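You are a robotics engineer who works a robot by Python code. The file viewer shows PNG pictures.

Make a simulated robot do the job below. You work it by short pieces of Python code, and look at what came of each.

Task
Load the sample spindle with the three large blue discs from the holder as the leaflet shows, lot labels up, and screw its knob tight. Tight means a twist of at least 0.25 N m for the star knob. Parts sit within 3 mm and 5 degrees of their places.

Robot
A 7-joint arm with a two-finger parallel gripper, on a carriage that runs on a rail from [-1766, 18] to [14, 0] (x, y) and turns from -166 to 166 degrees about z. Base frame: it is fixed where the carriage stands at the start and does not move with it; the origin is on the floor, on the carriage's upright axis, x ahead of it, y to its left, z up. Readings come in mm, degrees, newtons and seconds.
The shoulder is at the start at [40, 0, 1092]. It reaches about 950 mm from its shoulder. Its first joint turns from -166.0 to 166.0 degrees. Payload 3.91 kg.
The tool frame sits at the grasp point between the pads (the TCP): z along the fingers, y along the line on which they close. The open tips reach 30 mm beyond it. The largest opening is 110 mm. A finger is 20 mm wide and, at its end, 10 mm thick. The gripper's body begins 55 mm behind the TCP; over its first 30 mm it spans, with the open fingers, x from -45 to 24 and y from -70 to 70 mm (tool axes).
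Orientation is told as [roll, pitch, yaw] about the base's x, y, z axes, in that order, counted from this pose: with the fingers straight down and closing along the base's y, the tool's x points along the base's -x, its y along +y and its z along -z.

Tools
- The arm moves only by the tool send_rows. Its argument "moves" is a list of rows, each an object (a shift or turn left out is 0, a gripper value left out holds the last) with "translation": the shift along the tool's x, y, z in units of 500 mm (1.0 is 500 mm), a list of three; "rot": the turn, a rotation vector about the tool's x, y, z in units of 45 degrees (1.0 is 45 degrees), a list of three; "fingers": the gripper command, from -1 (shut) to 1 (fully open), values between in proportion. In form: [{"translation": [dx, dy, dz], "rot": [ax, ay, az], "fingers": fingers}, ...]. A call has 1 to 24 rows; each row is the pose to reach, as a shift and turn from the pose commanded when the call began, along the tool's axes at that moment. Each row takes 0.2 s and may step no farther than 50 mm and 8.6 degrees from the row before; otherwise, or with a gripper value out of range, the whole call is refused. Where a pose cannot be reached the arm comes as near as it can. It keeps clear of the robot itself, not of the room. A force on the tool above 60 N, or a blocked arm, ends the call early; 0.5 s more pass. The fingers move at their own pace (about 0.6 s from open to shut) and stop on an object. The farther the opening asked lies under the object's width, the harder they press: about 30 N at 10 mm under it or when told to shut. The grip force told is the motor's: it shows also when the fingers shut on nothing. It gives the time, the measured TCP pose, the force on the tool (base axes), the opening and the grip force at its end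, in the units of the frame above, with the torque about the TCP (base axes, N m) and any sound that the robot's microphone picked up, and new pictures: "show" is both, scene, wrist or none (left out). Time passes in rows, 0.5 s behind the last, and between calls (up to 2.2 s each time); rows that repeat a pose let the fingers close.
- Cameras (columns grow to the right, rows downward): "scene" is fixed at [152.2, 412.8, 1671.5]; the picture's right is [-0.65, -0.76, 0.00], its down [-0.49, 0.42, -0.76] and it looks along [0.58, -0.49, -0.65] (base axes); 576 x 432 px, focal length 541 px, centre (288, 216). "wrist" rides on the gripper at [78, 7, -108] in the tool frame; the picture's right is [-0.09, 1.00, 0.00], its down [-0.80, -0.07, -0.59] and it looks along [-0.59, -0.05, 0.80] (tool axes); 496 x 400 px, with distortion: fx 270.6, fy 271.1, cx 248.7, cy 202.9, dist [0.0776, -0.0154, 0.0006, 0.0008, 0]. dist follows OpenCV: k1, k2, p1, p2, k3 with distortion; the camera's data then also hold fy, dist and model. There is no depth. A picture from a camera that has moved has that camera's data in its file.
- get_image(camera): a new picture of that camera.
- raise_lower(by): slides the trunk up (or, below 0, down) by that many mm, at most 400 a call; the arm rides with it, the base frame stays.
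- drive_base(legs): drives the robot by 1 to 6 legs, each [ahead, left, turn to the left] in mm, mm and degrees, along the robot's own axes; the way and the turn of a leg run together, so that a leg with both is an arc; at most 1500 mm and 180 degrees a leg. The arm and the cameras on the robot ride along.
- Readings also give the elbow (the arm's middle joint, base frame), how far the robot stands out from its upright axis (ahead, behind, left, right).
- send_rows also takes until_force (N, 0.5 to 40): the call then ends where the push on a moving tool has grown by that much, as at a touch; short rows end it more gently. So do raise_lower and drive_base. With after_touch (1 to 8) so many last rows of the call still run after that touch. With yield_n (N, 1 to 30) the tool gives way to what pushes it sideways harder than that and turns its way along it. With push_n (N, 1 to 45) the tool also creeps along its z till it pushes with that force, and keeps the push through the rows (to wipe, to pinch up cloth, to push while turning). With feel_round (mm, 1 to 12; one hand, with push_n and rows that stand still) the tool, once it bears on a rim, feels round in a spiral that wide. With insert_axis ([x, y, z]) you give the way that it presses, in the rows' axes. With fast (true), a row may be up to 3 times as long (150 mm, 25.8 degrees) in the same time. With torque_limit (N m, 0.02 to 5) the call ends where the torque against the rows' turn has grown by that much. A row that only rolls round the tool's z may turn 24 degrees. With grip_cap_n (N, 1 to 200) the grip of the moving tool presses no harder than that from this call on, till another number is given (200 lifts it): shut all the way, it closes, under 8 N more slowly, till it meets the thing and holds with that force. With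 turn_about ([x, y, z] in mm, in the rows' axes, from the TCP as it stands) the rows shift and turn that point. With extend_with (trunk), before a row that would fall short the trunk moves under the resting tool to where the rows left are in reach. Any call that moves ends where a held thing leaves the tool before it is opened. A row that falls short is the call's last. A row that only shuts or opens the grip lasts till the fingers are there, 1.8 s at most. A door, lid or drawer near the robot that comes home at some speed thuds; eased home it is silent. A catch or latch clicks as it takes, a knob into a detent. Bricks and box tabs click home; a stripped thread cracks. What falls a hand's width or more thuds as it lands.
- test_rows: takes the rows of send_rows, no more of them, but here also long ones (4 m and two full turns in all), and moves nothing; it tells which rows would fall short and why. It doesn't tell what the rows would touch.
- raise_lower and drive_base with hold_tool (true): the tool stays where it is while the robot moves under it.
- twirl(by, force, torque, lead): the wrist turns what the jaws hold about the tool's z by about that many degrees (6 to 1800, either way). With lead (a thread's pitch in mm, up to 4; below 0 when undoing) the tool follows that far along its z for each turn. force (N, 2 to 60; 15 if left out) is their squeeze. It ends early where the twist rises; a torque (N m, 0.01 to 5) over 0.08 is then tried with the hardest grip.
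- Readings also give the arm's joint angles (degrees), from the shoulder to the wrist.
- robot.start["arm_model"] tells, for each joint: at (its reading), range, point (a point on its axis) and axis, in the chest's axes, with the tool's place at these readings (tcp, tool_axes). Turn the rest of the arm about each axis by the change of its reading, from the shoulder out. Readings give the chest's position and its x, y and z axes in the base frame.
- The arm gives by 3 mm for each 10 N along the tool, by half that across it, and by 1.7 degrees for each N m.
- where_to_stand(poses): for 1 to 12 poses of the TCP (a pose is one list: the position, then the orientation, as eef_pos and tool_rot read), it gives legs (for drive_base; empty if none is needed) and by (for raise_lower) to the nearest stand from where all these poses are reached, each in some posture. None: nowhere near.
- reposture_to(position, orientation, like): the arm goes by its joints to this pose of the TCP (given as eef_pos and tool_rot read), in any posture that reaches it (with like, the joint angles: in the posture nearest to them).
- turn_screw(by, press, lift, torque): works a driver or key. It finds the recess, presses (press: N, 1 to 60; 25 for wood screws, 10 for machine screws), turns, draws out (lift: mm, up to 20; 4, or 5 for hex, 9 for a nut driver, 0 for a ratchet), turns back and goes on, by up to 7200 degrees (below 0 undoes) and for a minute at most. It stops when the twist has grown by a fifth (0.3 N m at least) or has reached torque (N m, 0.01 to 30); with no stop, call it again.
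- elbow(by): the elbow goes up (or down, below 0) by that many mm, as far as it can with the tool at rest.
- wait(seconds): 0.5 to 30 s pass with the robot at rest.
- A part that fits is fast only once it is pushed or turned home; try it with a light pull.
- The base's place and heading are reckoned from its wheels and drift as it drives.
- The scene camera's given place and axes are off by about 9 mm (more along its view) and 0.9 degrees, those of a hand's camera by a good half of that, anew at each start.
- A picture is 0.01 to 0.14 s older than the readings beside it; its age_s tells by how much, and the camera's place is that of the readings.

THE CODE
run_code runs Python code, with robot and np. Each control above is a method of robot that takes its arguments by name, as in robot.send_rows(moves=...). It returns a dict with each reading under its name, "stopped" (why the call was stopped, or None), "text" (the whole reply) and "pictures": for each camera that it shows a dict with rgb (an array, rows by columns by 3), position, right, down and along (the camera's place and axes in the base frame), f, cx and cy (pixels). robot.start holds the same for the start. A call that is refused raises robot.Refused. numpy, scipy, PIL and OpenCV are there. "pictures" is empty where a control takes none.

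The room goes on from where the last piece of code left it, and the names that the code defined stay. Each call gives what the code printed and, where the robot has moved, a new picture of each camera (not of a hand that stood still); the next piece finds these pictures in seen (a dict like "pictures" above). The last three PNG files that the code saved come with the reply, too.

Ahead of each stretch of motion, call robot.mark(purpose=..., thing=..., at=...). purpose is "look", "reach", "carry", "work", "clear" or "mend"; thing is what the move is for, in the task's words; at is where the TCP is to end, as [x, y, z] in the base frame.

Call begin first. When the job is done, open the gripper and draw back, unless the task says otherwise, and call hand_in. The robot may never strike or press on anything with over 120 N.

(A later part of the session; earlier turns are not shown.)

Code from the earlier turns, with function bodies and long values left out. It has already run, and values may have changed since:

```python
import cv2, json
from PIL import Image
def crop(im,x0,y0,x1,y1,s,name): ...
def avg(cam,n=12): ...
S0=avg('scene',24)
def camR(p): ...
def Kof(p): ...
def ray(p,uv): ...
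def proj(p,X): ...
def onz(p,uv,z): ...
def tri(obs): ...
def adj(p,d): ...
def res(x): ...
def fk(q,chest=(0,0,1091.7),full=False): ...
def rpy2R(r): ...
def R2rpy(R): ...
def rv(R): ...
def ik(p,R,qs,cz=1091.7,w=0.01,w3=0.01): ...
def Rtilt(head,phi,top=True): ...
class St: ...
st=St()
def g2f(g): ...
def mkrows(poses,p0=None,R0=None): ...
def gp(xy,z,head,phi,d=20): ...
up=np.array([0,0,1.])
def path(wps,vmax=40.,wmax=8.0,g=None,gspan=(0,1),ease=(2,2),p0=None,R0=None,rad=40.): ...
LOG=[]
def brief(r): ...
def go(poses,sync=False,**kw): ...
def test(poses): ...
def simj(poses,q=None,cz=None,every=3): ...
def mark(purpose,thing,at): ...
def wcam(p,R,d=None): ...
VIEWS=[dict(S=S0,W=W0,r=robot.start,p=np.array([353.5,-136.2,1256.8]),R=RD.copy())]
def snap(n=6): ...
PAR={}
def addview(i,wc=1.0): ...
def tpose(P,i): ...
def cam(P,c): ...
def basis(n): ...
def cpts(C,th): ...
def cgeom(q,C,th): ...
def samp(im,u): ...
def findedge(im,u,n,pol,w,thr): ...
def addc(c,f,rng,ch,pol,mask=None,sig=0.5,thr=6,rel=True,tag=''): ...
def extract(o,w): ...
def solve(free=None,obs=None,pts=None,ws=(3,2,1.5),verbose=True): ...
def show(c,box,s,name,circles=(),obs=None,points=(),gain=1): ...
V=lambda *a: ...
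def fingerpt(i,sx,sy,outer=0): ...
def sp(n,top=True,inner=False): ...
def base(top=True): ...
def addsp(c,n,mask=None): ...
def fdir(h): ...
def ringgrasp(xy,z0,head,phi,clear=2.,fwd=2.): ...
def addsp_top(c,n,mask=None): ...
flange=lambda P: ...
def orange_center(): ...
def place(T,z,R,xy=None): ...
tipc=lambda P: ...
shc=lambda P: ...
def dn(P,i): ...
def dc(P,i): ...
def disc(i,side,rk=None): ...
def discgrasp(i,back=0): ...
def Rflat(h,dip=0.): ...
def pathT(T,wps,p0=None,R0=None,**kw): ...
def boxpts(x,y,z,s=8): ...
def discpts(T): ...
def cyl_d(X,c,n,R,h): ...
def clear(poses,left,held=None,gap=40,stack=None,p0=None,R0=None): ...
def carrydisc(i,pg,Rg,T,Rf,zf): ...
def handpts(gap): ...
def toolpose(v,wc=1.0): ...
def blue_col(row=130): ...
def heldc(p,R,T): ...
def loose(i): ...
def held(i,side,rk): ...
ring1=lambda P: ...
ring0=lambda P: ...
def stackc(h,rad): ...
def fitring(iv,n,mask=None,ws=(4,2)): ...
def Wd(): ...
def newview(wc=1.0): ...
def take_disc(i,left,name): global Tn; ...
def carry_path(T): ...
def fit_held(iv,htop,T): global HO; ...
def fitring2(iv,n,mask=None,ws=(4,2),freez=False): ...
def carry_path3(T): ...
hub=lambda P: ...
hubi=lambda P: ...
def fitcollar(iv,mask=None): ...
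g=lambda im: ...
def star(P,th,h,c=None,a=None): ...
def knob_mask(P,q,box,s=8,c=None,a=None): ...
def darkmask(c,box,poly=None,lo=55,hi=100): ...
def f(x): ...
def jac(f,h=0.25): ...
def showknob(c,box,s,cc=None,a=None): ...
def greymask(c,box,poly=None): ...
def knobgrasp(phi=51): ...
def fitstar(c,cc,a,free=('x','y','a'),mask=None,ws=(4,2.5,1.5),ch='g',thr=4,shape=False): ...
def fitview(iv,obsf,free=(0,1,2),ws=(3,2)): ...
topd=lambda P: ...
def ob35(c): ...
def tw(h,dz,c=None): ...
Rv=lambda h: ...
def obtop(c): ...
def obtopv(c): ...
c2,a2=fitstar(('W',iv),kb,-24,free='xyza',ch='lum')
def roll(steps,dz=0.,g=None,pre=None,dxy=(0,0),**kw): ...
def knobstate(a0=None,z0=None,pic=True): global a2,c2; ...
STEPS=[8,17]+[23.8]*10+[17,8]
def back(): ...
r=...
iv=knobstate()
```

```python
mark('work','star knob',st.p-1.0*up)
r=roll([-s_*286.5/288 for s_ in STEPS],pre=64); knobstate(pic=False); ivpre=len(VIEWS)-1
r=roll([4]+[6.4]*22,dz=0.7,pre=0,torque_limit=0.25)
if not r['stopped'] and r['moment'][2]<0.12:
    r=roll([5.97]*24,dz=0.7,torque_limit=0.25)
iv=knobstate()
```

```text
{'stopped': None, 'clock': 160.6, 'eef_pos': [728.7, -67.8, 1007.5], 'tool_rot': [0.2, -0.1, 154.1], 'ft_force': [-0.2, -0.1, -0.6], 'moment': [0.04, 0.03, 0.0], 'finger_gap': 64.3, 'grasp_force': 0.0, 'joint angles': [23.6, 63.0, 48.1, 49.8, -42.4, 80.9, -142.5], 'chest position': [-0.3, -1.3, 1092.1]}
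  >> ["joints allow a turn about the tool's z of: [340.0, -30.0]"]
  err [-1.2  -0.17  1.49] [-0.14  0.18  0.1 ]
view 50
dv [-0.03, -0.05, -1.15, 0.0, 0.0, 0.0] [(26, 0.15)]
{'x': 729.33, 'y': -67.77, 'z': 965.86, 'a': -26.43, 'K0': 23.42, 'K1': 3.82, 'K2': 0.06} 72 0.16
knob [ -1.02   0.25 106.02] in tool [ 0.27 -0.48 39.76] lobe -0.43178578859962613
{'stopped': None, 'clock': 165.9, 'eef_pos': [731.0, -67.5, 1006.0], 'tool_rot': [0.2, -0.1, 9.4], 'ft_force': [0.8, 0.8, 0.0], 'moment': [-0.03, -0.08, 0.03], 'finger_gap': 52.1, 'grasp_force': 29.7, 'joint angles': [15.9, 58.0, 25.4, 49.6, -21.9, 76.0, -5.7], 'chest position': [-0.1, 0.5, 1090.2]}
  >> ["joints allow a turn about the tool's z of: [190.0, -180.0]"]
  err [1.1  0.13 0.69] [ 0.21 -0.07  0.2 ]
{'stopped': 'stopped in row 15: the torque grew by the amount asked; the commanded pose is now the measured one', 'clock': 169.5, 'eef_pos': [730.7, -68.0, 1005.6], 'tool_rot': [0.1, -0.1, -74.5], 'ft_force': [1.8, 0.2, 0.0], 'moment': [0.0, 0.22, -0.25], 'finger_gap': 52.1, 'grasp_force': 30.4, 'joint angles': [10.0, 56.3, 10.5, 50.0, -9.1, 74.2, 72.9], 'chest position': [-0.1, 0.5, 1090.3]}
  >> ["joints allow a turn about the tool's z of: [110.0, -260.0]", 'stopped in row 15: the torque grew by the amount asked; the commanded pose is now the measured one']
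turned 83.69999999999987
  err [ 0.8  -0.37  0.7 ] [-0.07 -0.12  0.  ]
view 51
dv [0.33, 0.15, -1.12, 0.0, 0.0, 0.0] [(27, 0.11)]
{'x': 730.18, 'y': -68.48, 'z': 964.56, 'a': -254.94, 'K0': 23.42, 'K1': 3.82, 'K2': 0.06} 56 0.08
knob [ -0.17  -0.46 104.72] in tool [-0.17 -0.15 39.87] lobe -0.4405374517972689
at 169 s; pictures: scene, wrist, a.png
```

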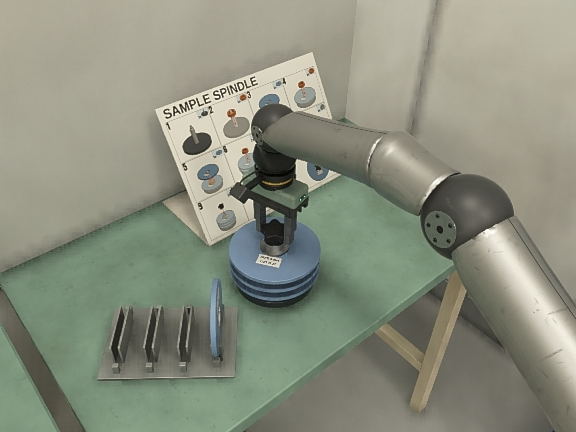

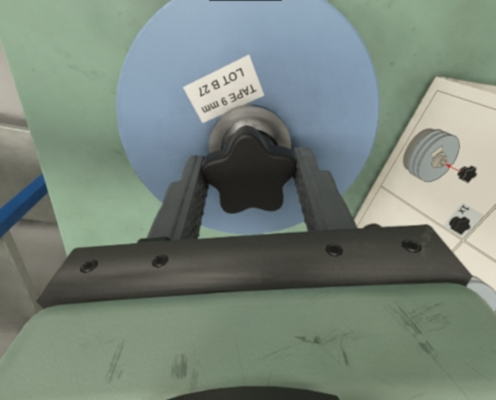

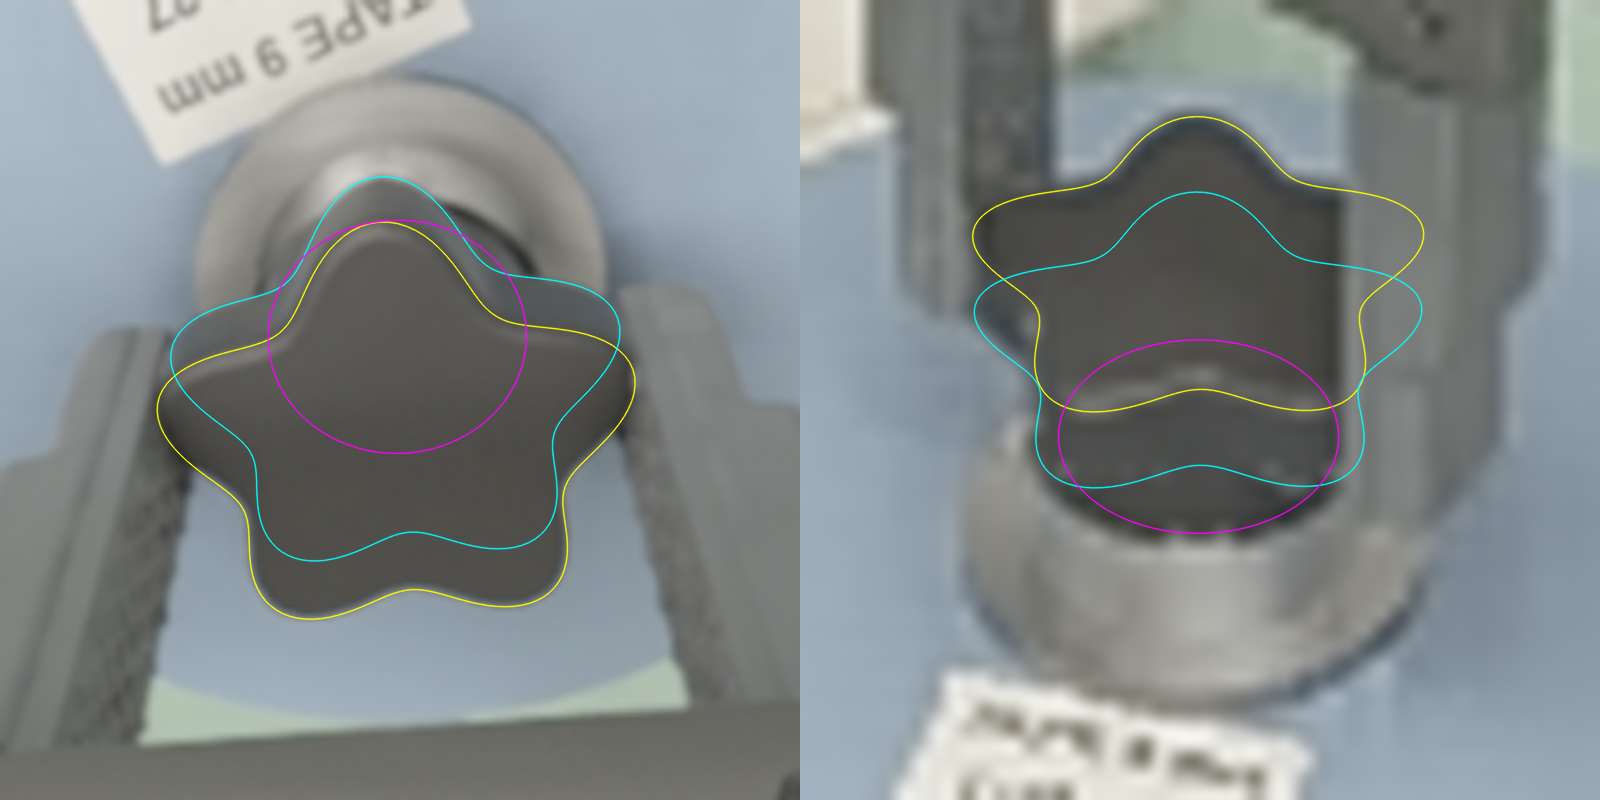

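```python
mark('work','star knob',st.p)
r=roll([0.8]*5+[0,0],torque_limit=1.0)
```

```text
{'stopped': None, 'clock': 170.9, 'eef_pos': [730.7, -68.0, 1005.6], 'tool_rot': [0.2, -0.1, -77.5], 'ft_force': [-0.7, -1.0, 2.2], 'moment': [0.07, 0.35, 0.26], 'finger_gap': 52.1, 'grasp_force': 29.8, 'joint angles': [9.7, 56.2, 9.8, 50.0, -8.5, 74.1, 75.6], 'chest position': [-0.1, 0.5, 1090.3]}
  >> ['mean force: [-0.02, -0.34, 0.97]', "joints allow a turn about the tool's z of: [110.0, -260.0]"]
  err [ 0.8  -0.37  0.7 ] [-0.06 -0.22  1.  ]
at 171 s; pictures: scene, wrist
```

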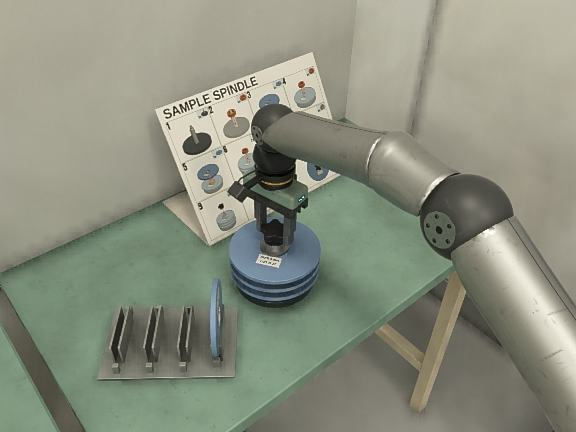

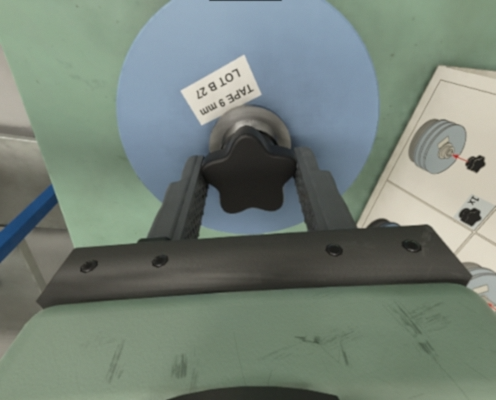

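```python
Sb=avg('scene',6)
mark('work','star knob',st.p)
r=roll([1.5]*10,torque_limit=0.5)
Sa=avg('scene',6)
Image.fromarray(np.clip(np.hstack([cv2.resize(x['rgb'][225:310,225:325],None,fx=7,fy=7,interpolation=cv2.INTER_CUBIC) for x in (Sb,Sa)]),0,255).astype(np.uint8)).save('a.png')
```

```text
{'stopped': None, 'clock': 174.7, 'eef_pos': [730.5, -67.5, 1005.6], 'tool_rot': [0.0, -0.2, -91.6], 'ft_force': [-0.8, -0.6, 0.3], 'moment': [-0.01, -0.06, 0.78], 'finger_gap': 52.2, 'grasp_force': 30.0, 'joint angles': [8.4, 56.2, 6.8, 49.8, -6.1, 74.3, 88.8], 'chest position': [-0.1, 0.5, 1090.3]}
  >> ["joints allow a turn about the tool's z of: [90.0, -280.0]"]
  err [0.6  0.13 0.7 ] [-0.2   0.01  1.9 ]
at 175 s; pictures: scene, wrist, a.png
```

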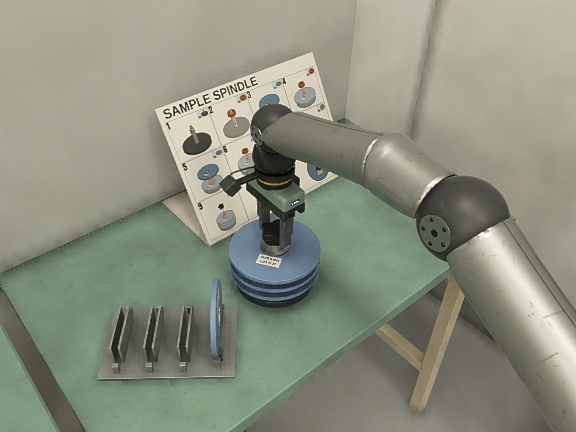

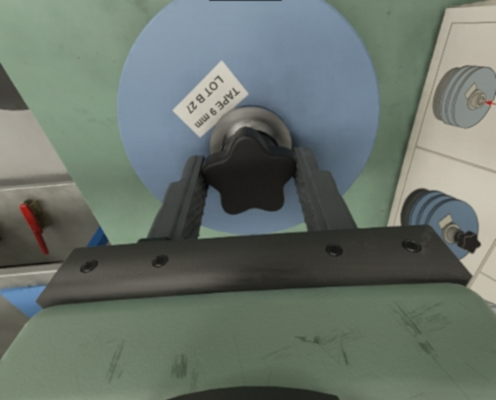

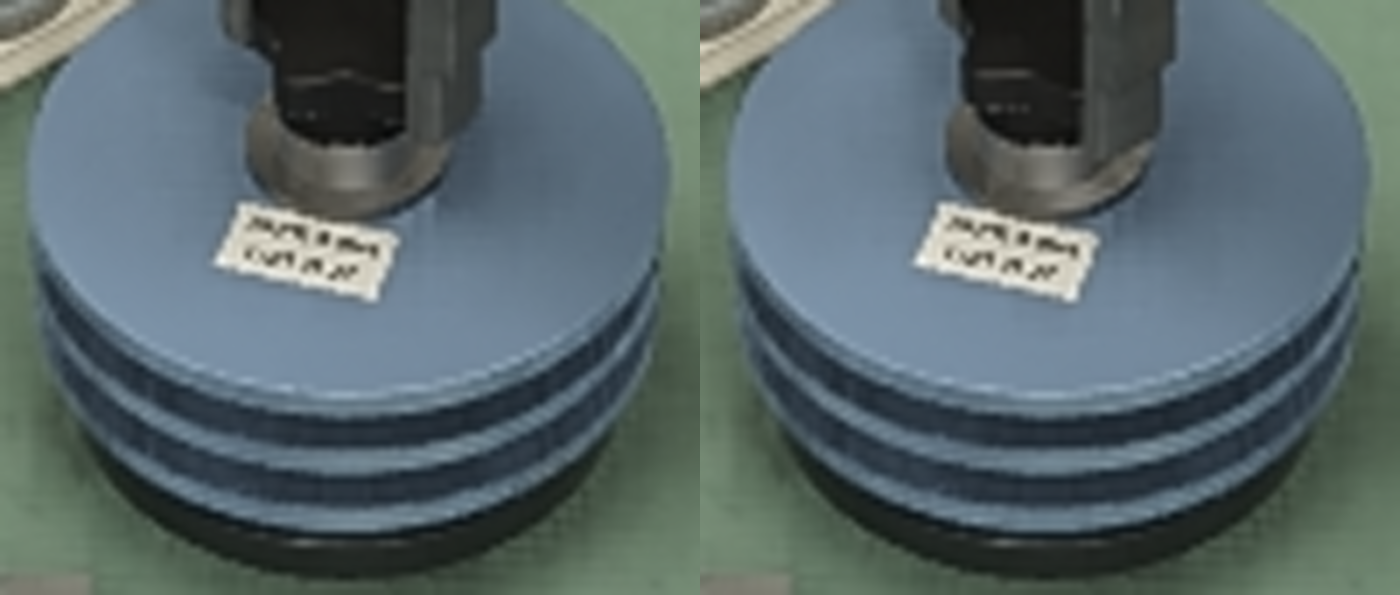

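```python
pe=V(600,-150,1130)
P=[(st.p,st.R,76)]+path([(st.p+V(-6,0,50),st.R),(pe,st.R)],vmax=35,ease=(2,2),rad=22)
t=test(P);print(t);assert t.startswith('every')
mark('clear','star knob',pe)
r=go(P); iv=newview()
show(('S',iv),(220,200,330,320),9,'a.png',circles=[stackc(84.5,87.1),stackc(0,79.3)])
cF,aF=fitstar(('S',iv),V(PAR['sx'],PAR['sy'],PAR['zt']+104.7),-272,free='za',ch='b',ws=(2,1.5));print(cF[2]-PAR['zt'],aF)
d=np.abs(VIEWS[iv]['S']['rgb']-S0['rgb']).max(2);Image.fromarray(np.clip(d*5,0,255).astype(np.uint8)).resize((1152,864)).save('b.png')
print([l for r_ in LOG for l in r_['text'].split('\n') if any(w in l.lower() for w in ('sound','thud','crack','click','heard'))])
```

```text
every row is in reach
{'stopped': None, 'clock': 177.3, 'eef_pos': [599.4, -150.8, 1130.7], 'tool_rot': [0.4, 0.1, -93.2], 'ft_force': [-0.7, 0.7, 0.1], 'moment': [0.0, -0.01, -0.01], 'finger_gap': 76.2, 'grasp_force': 0.0, 'joint angles': [18.8, 30.0, 5.6, 76.6, -2.6, 73.2, 80.0], 'chest position': [-0.2, 0.5, 1090.3]}
  >> ["joints allow a turn about the tool's z of: [100.0, -280.0]"]
  err [-0.6 -0.8  0.7] [ 0.08 -0.41  0.3 ]
view 52
{'x': 730.34, 'y': -68.02, 'z': 965.83, 'a': -271.17, 'K0': 23.42, 'K1': 3.82, 'K2': 0.06} 61 0.19
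105.99426620764882 -271.17229600740933
[]
at 177 s; pictures: scene, wrist, a.png, b.png
```

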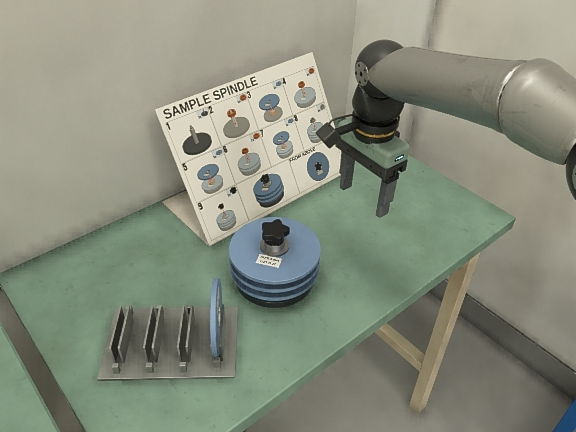

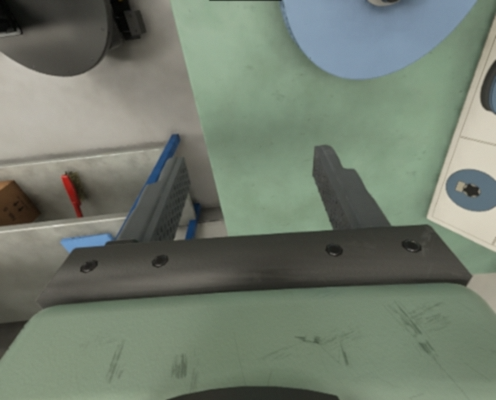

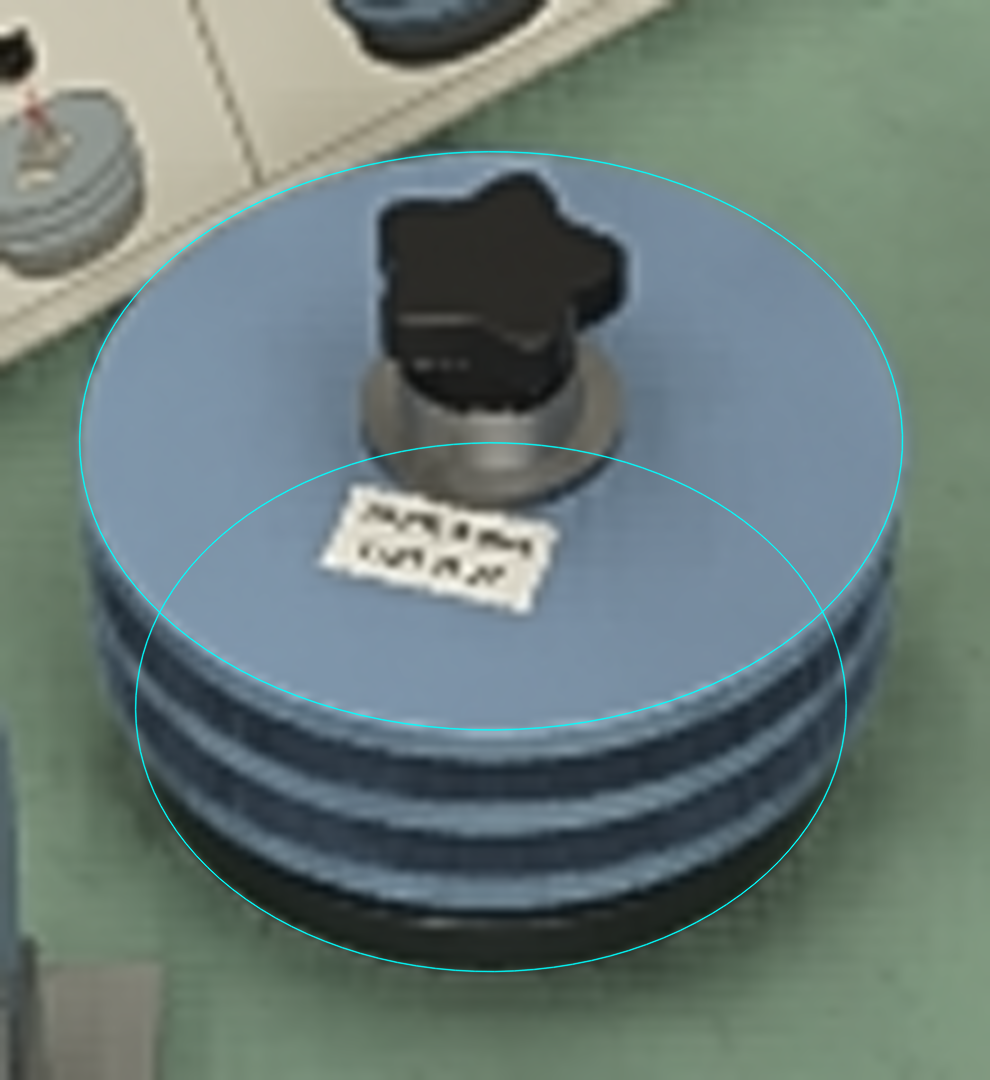

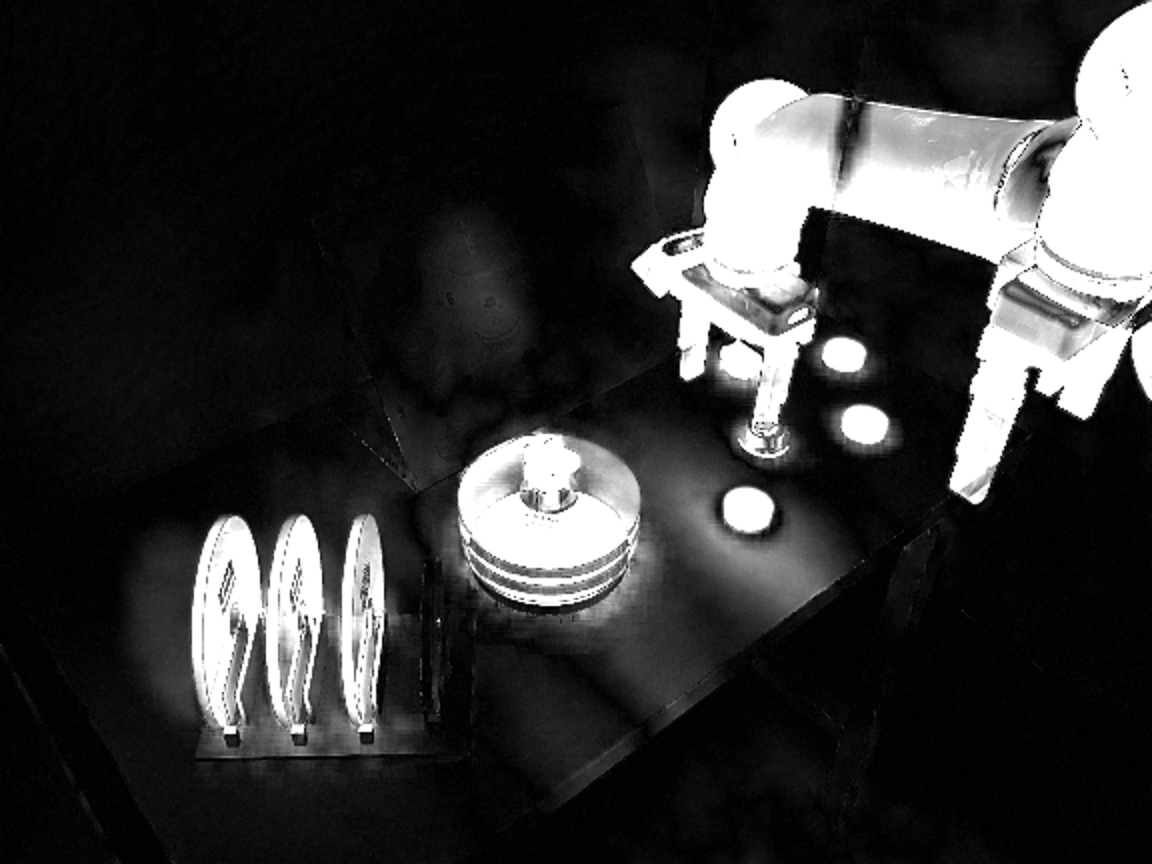

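Request:
hand_in()

```text
Handed in.
```

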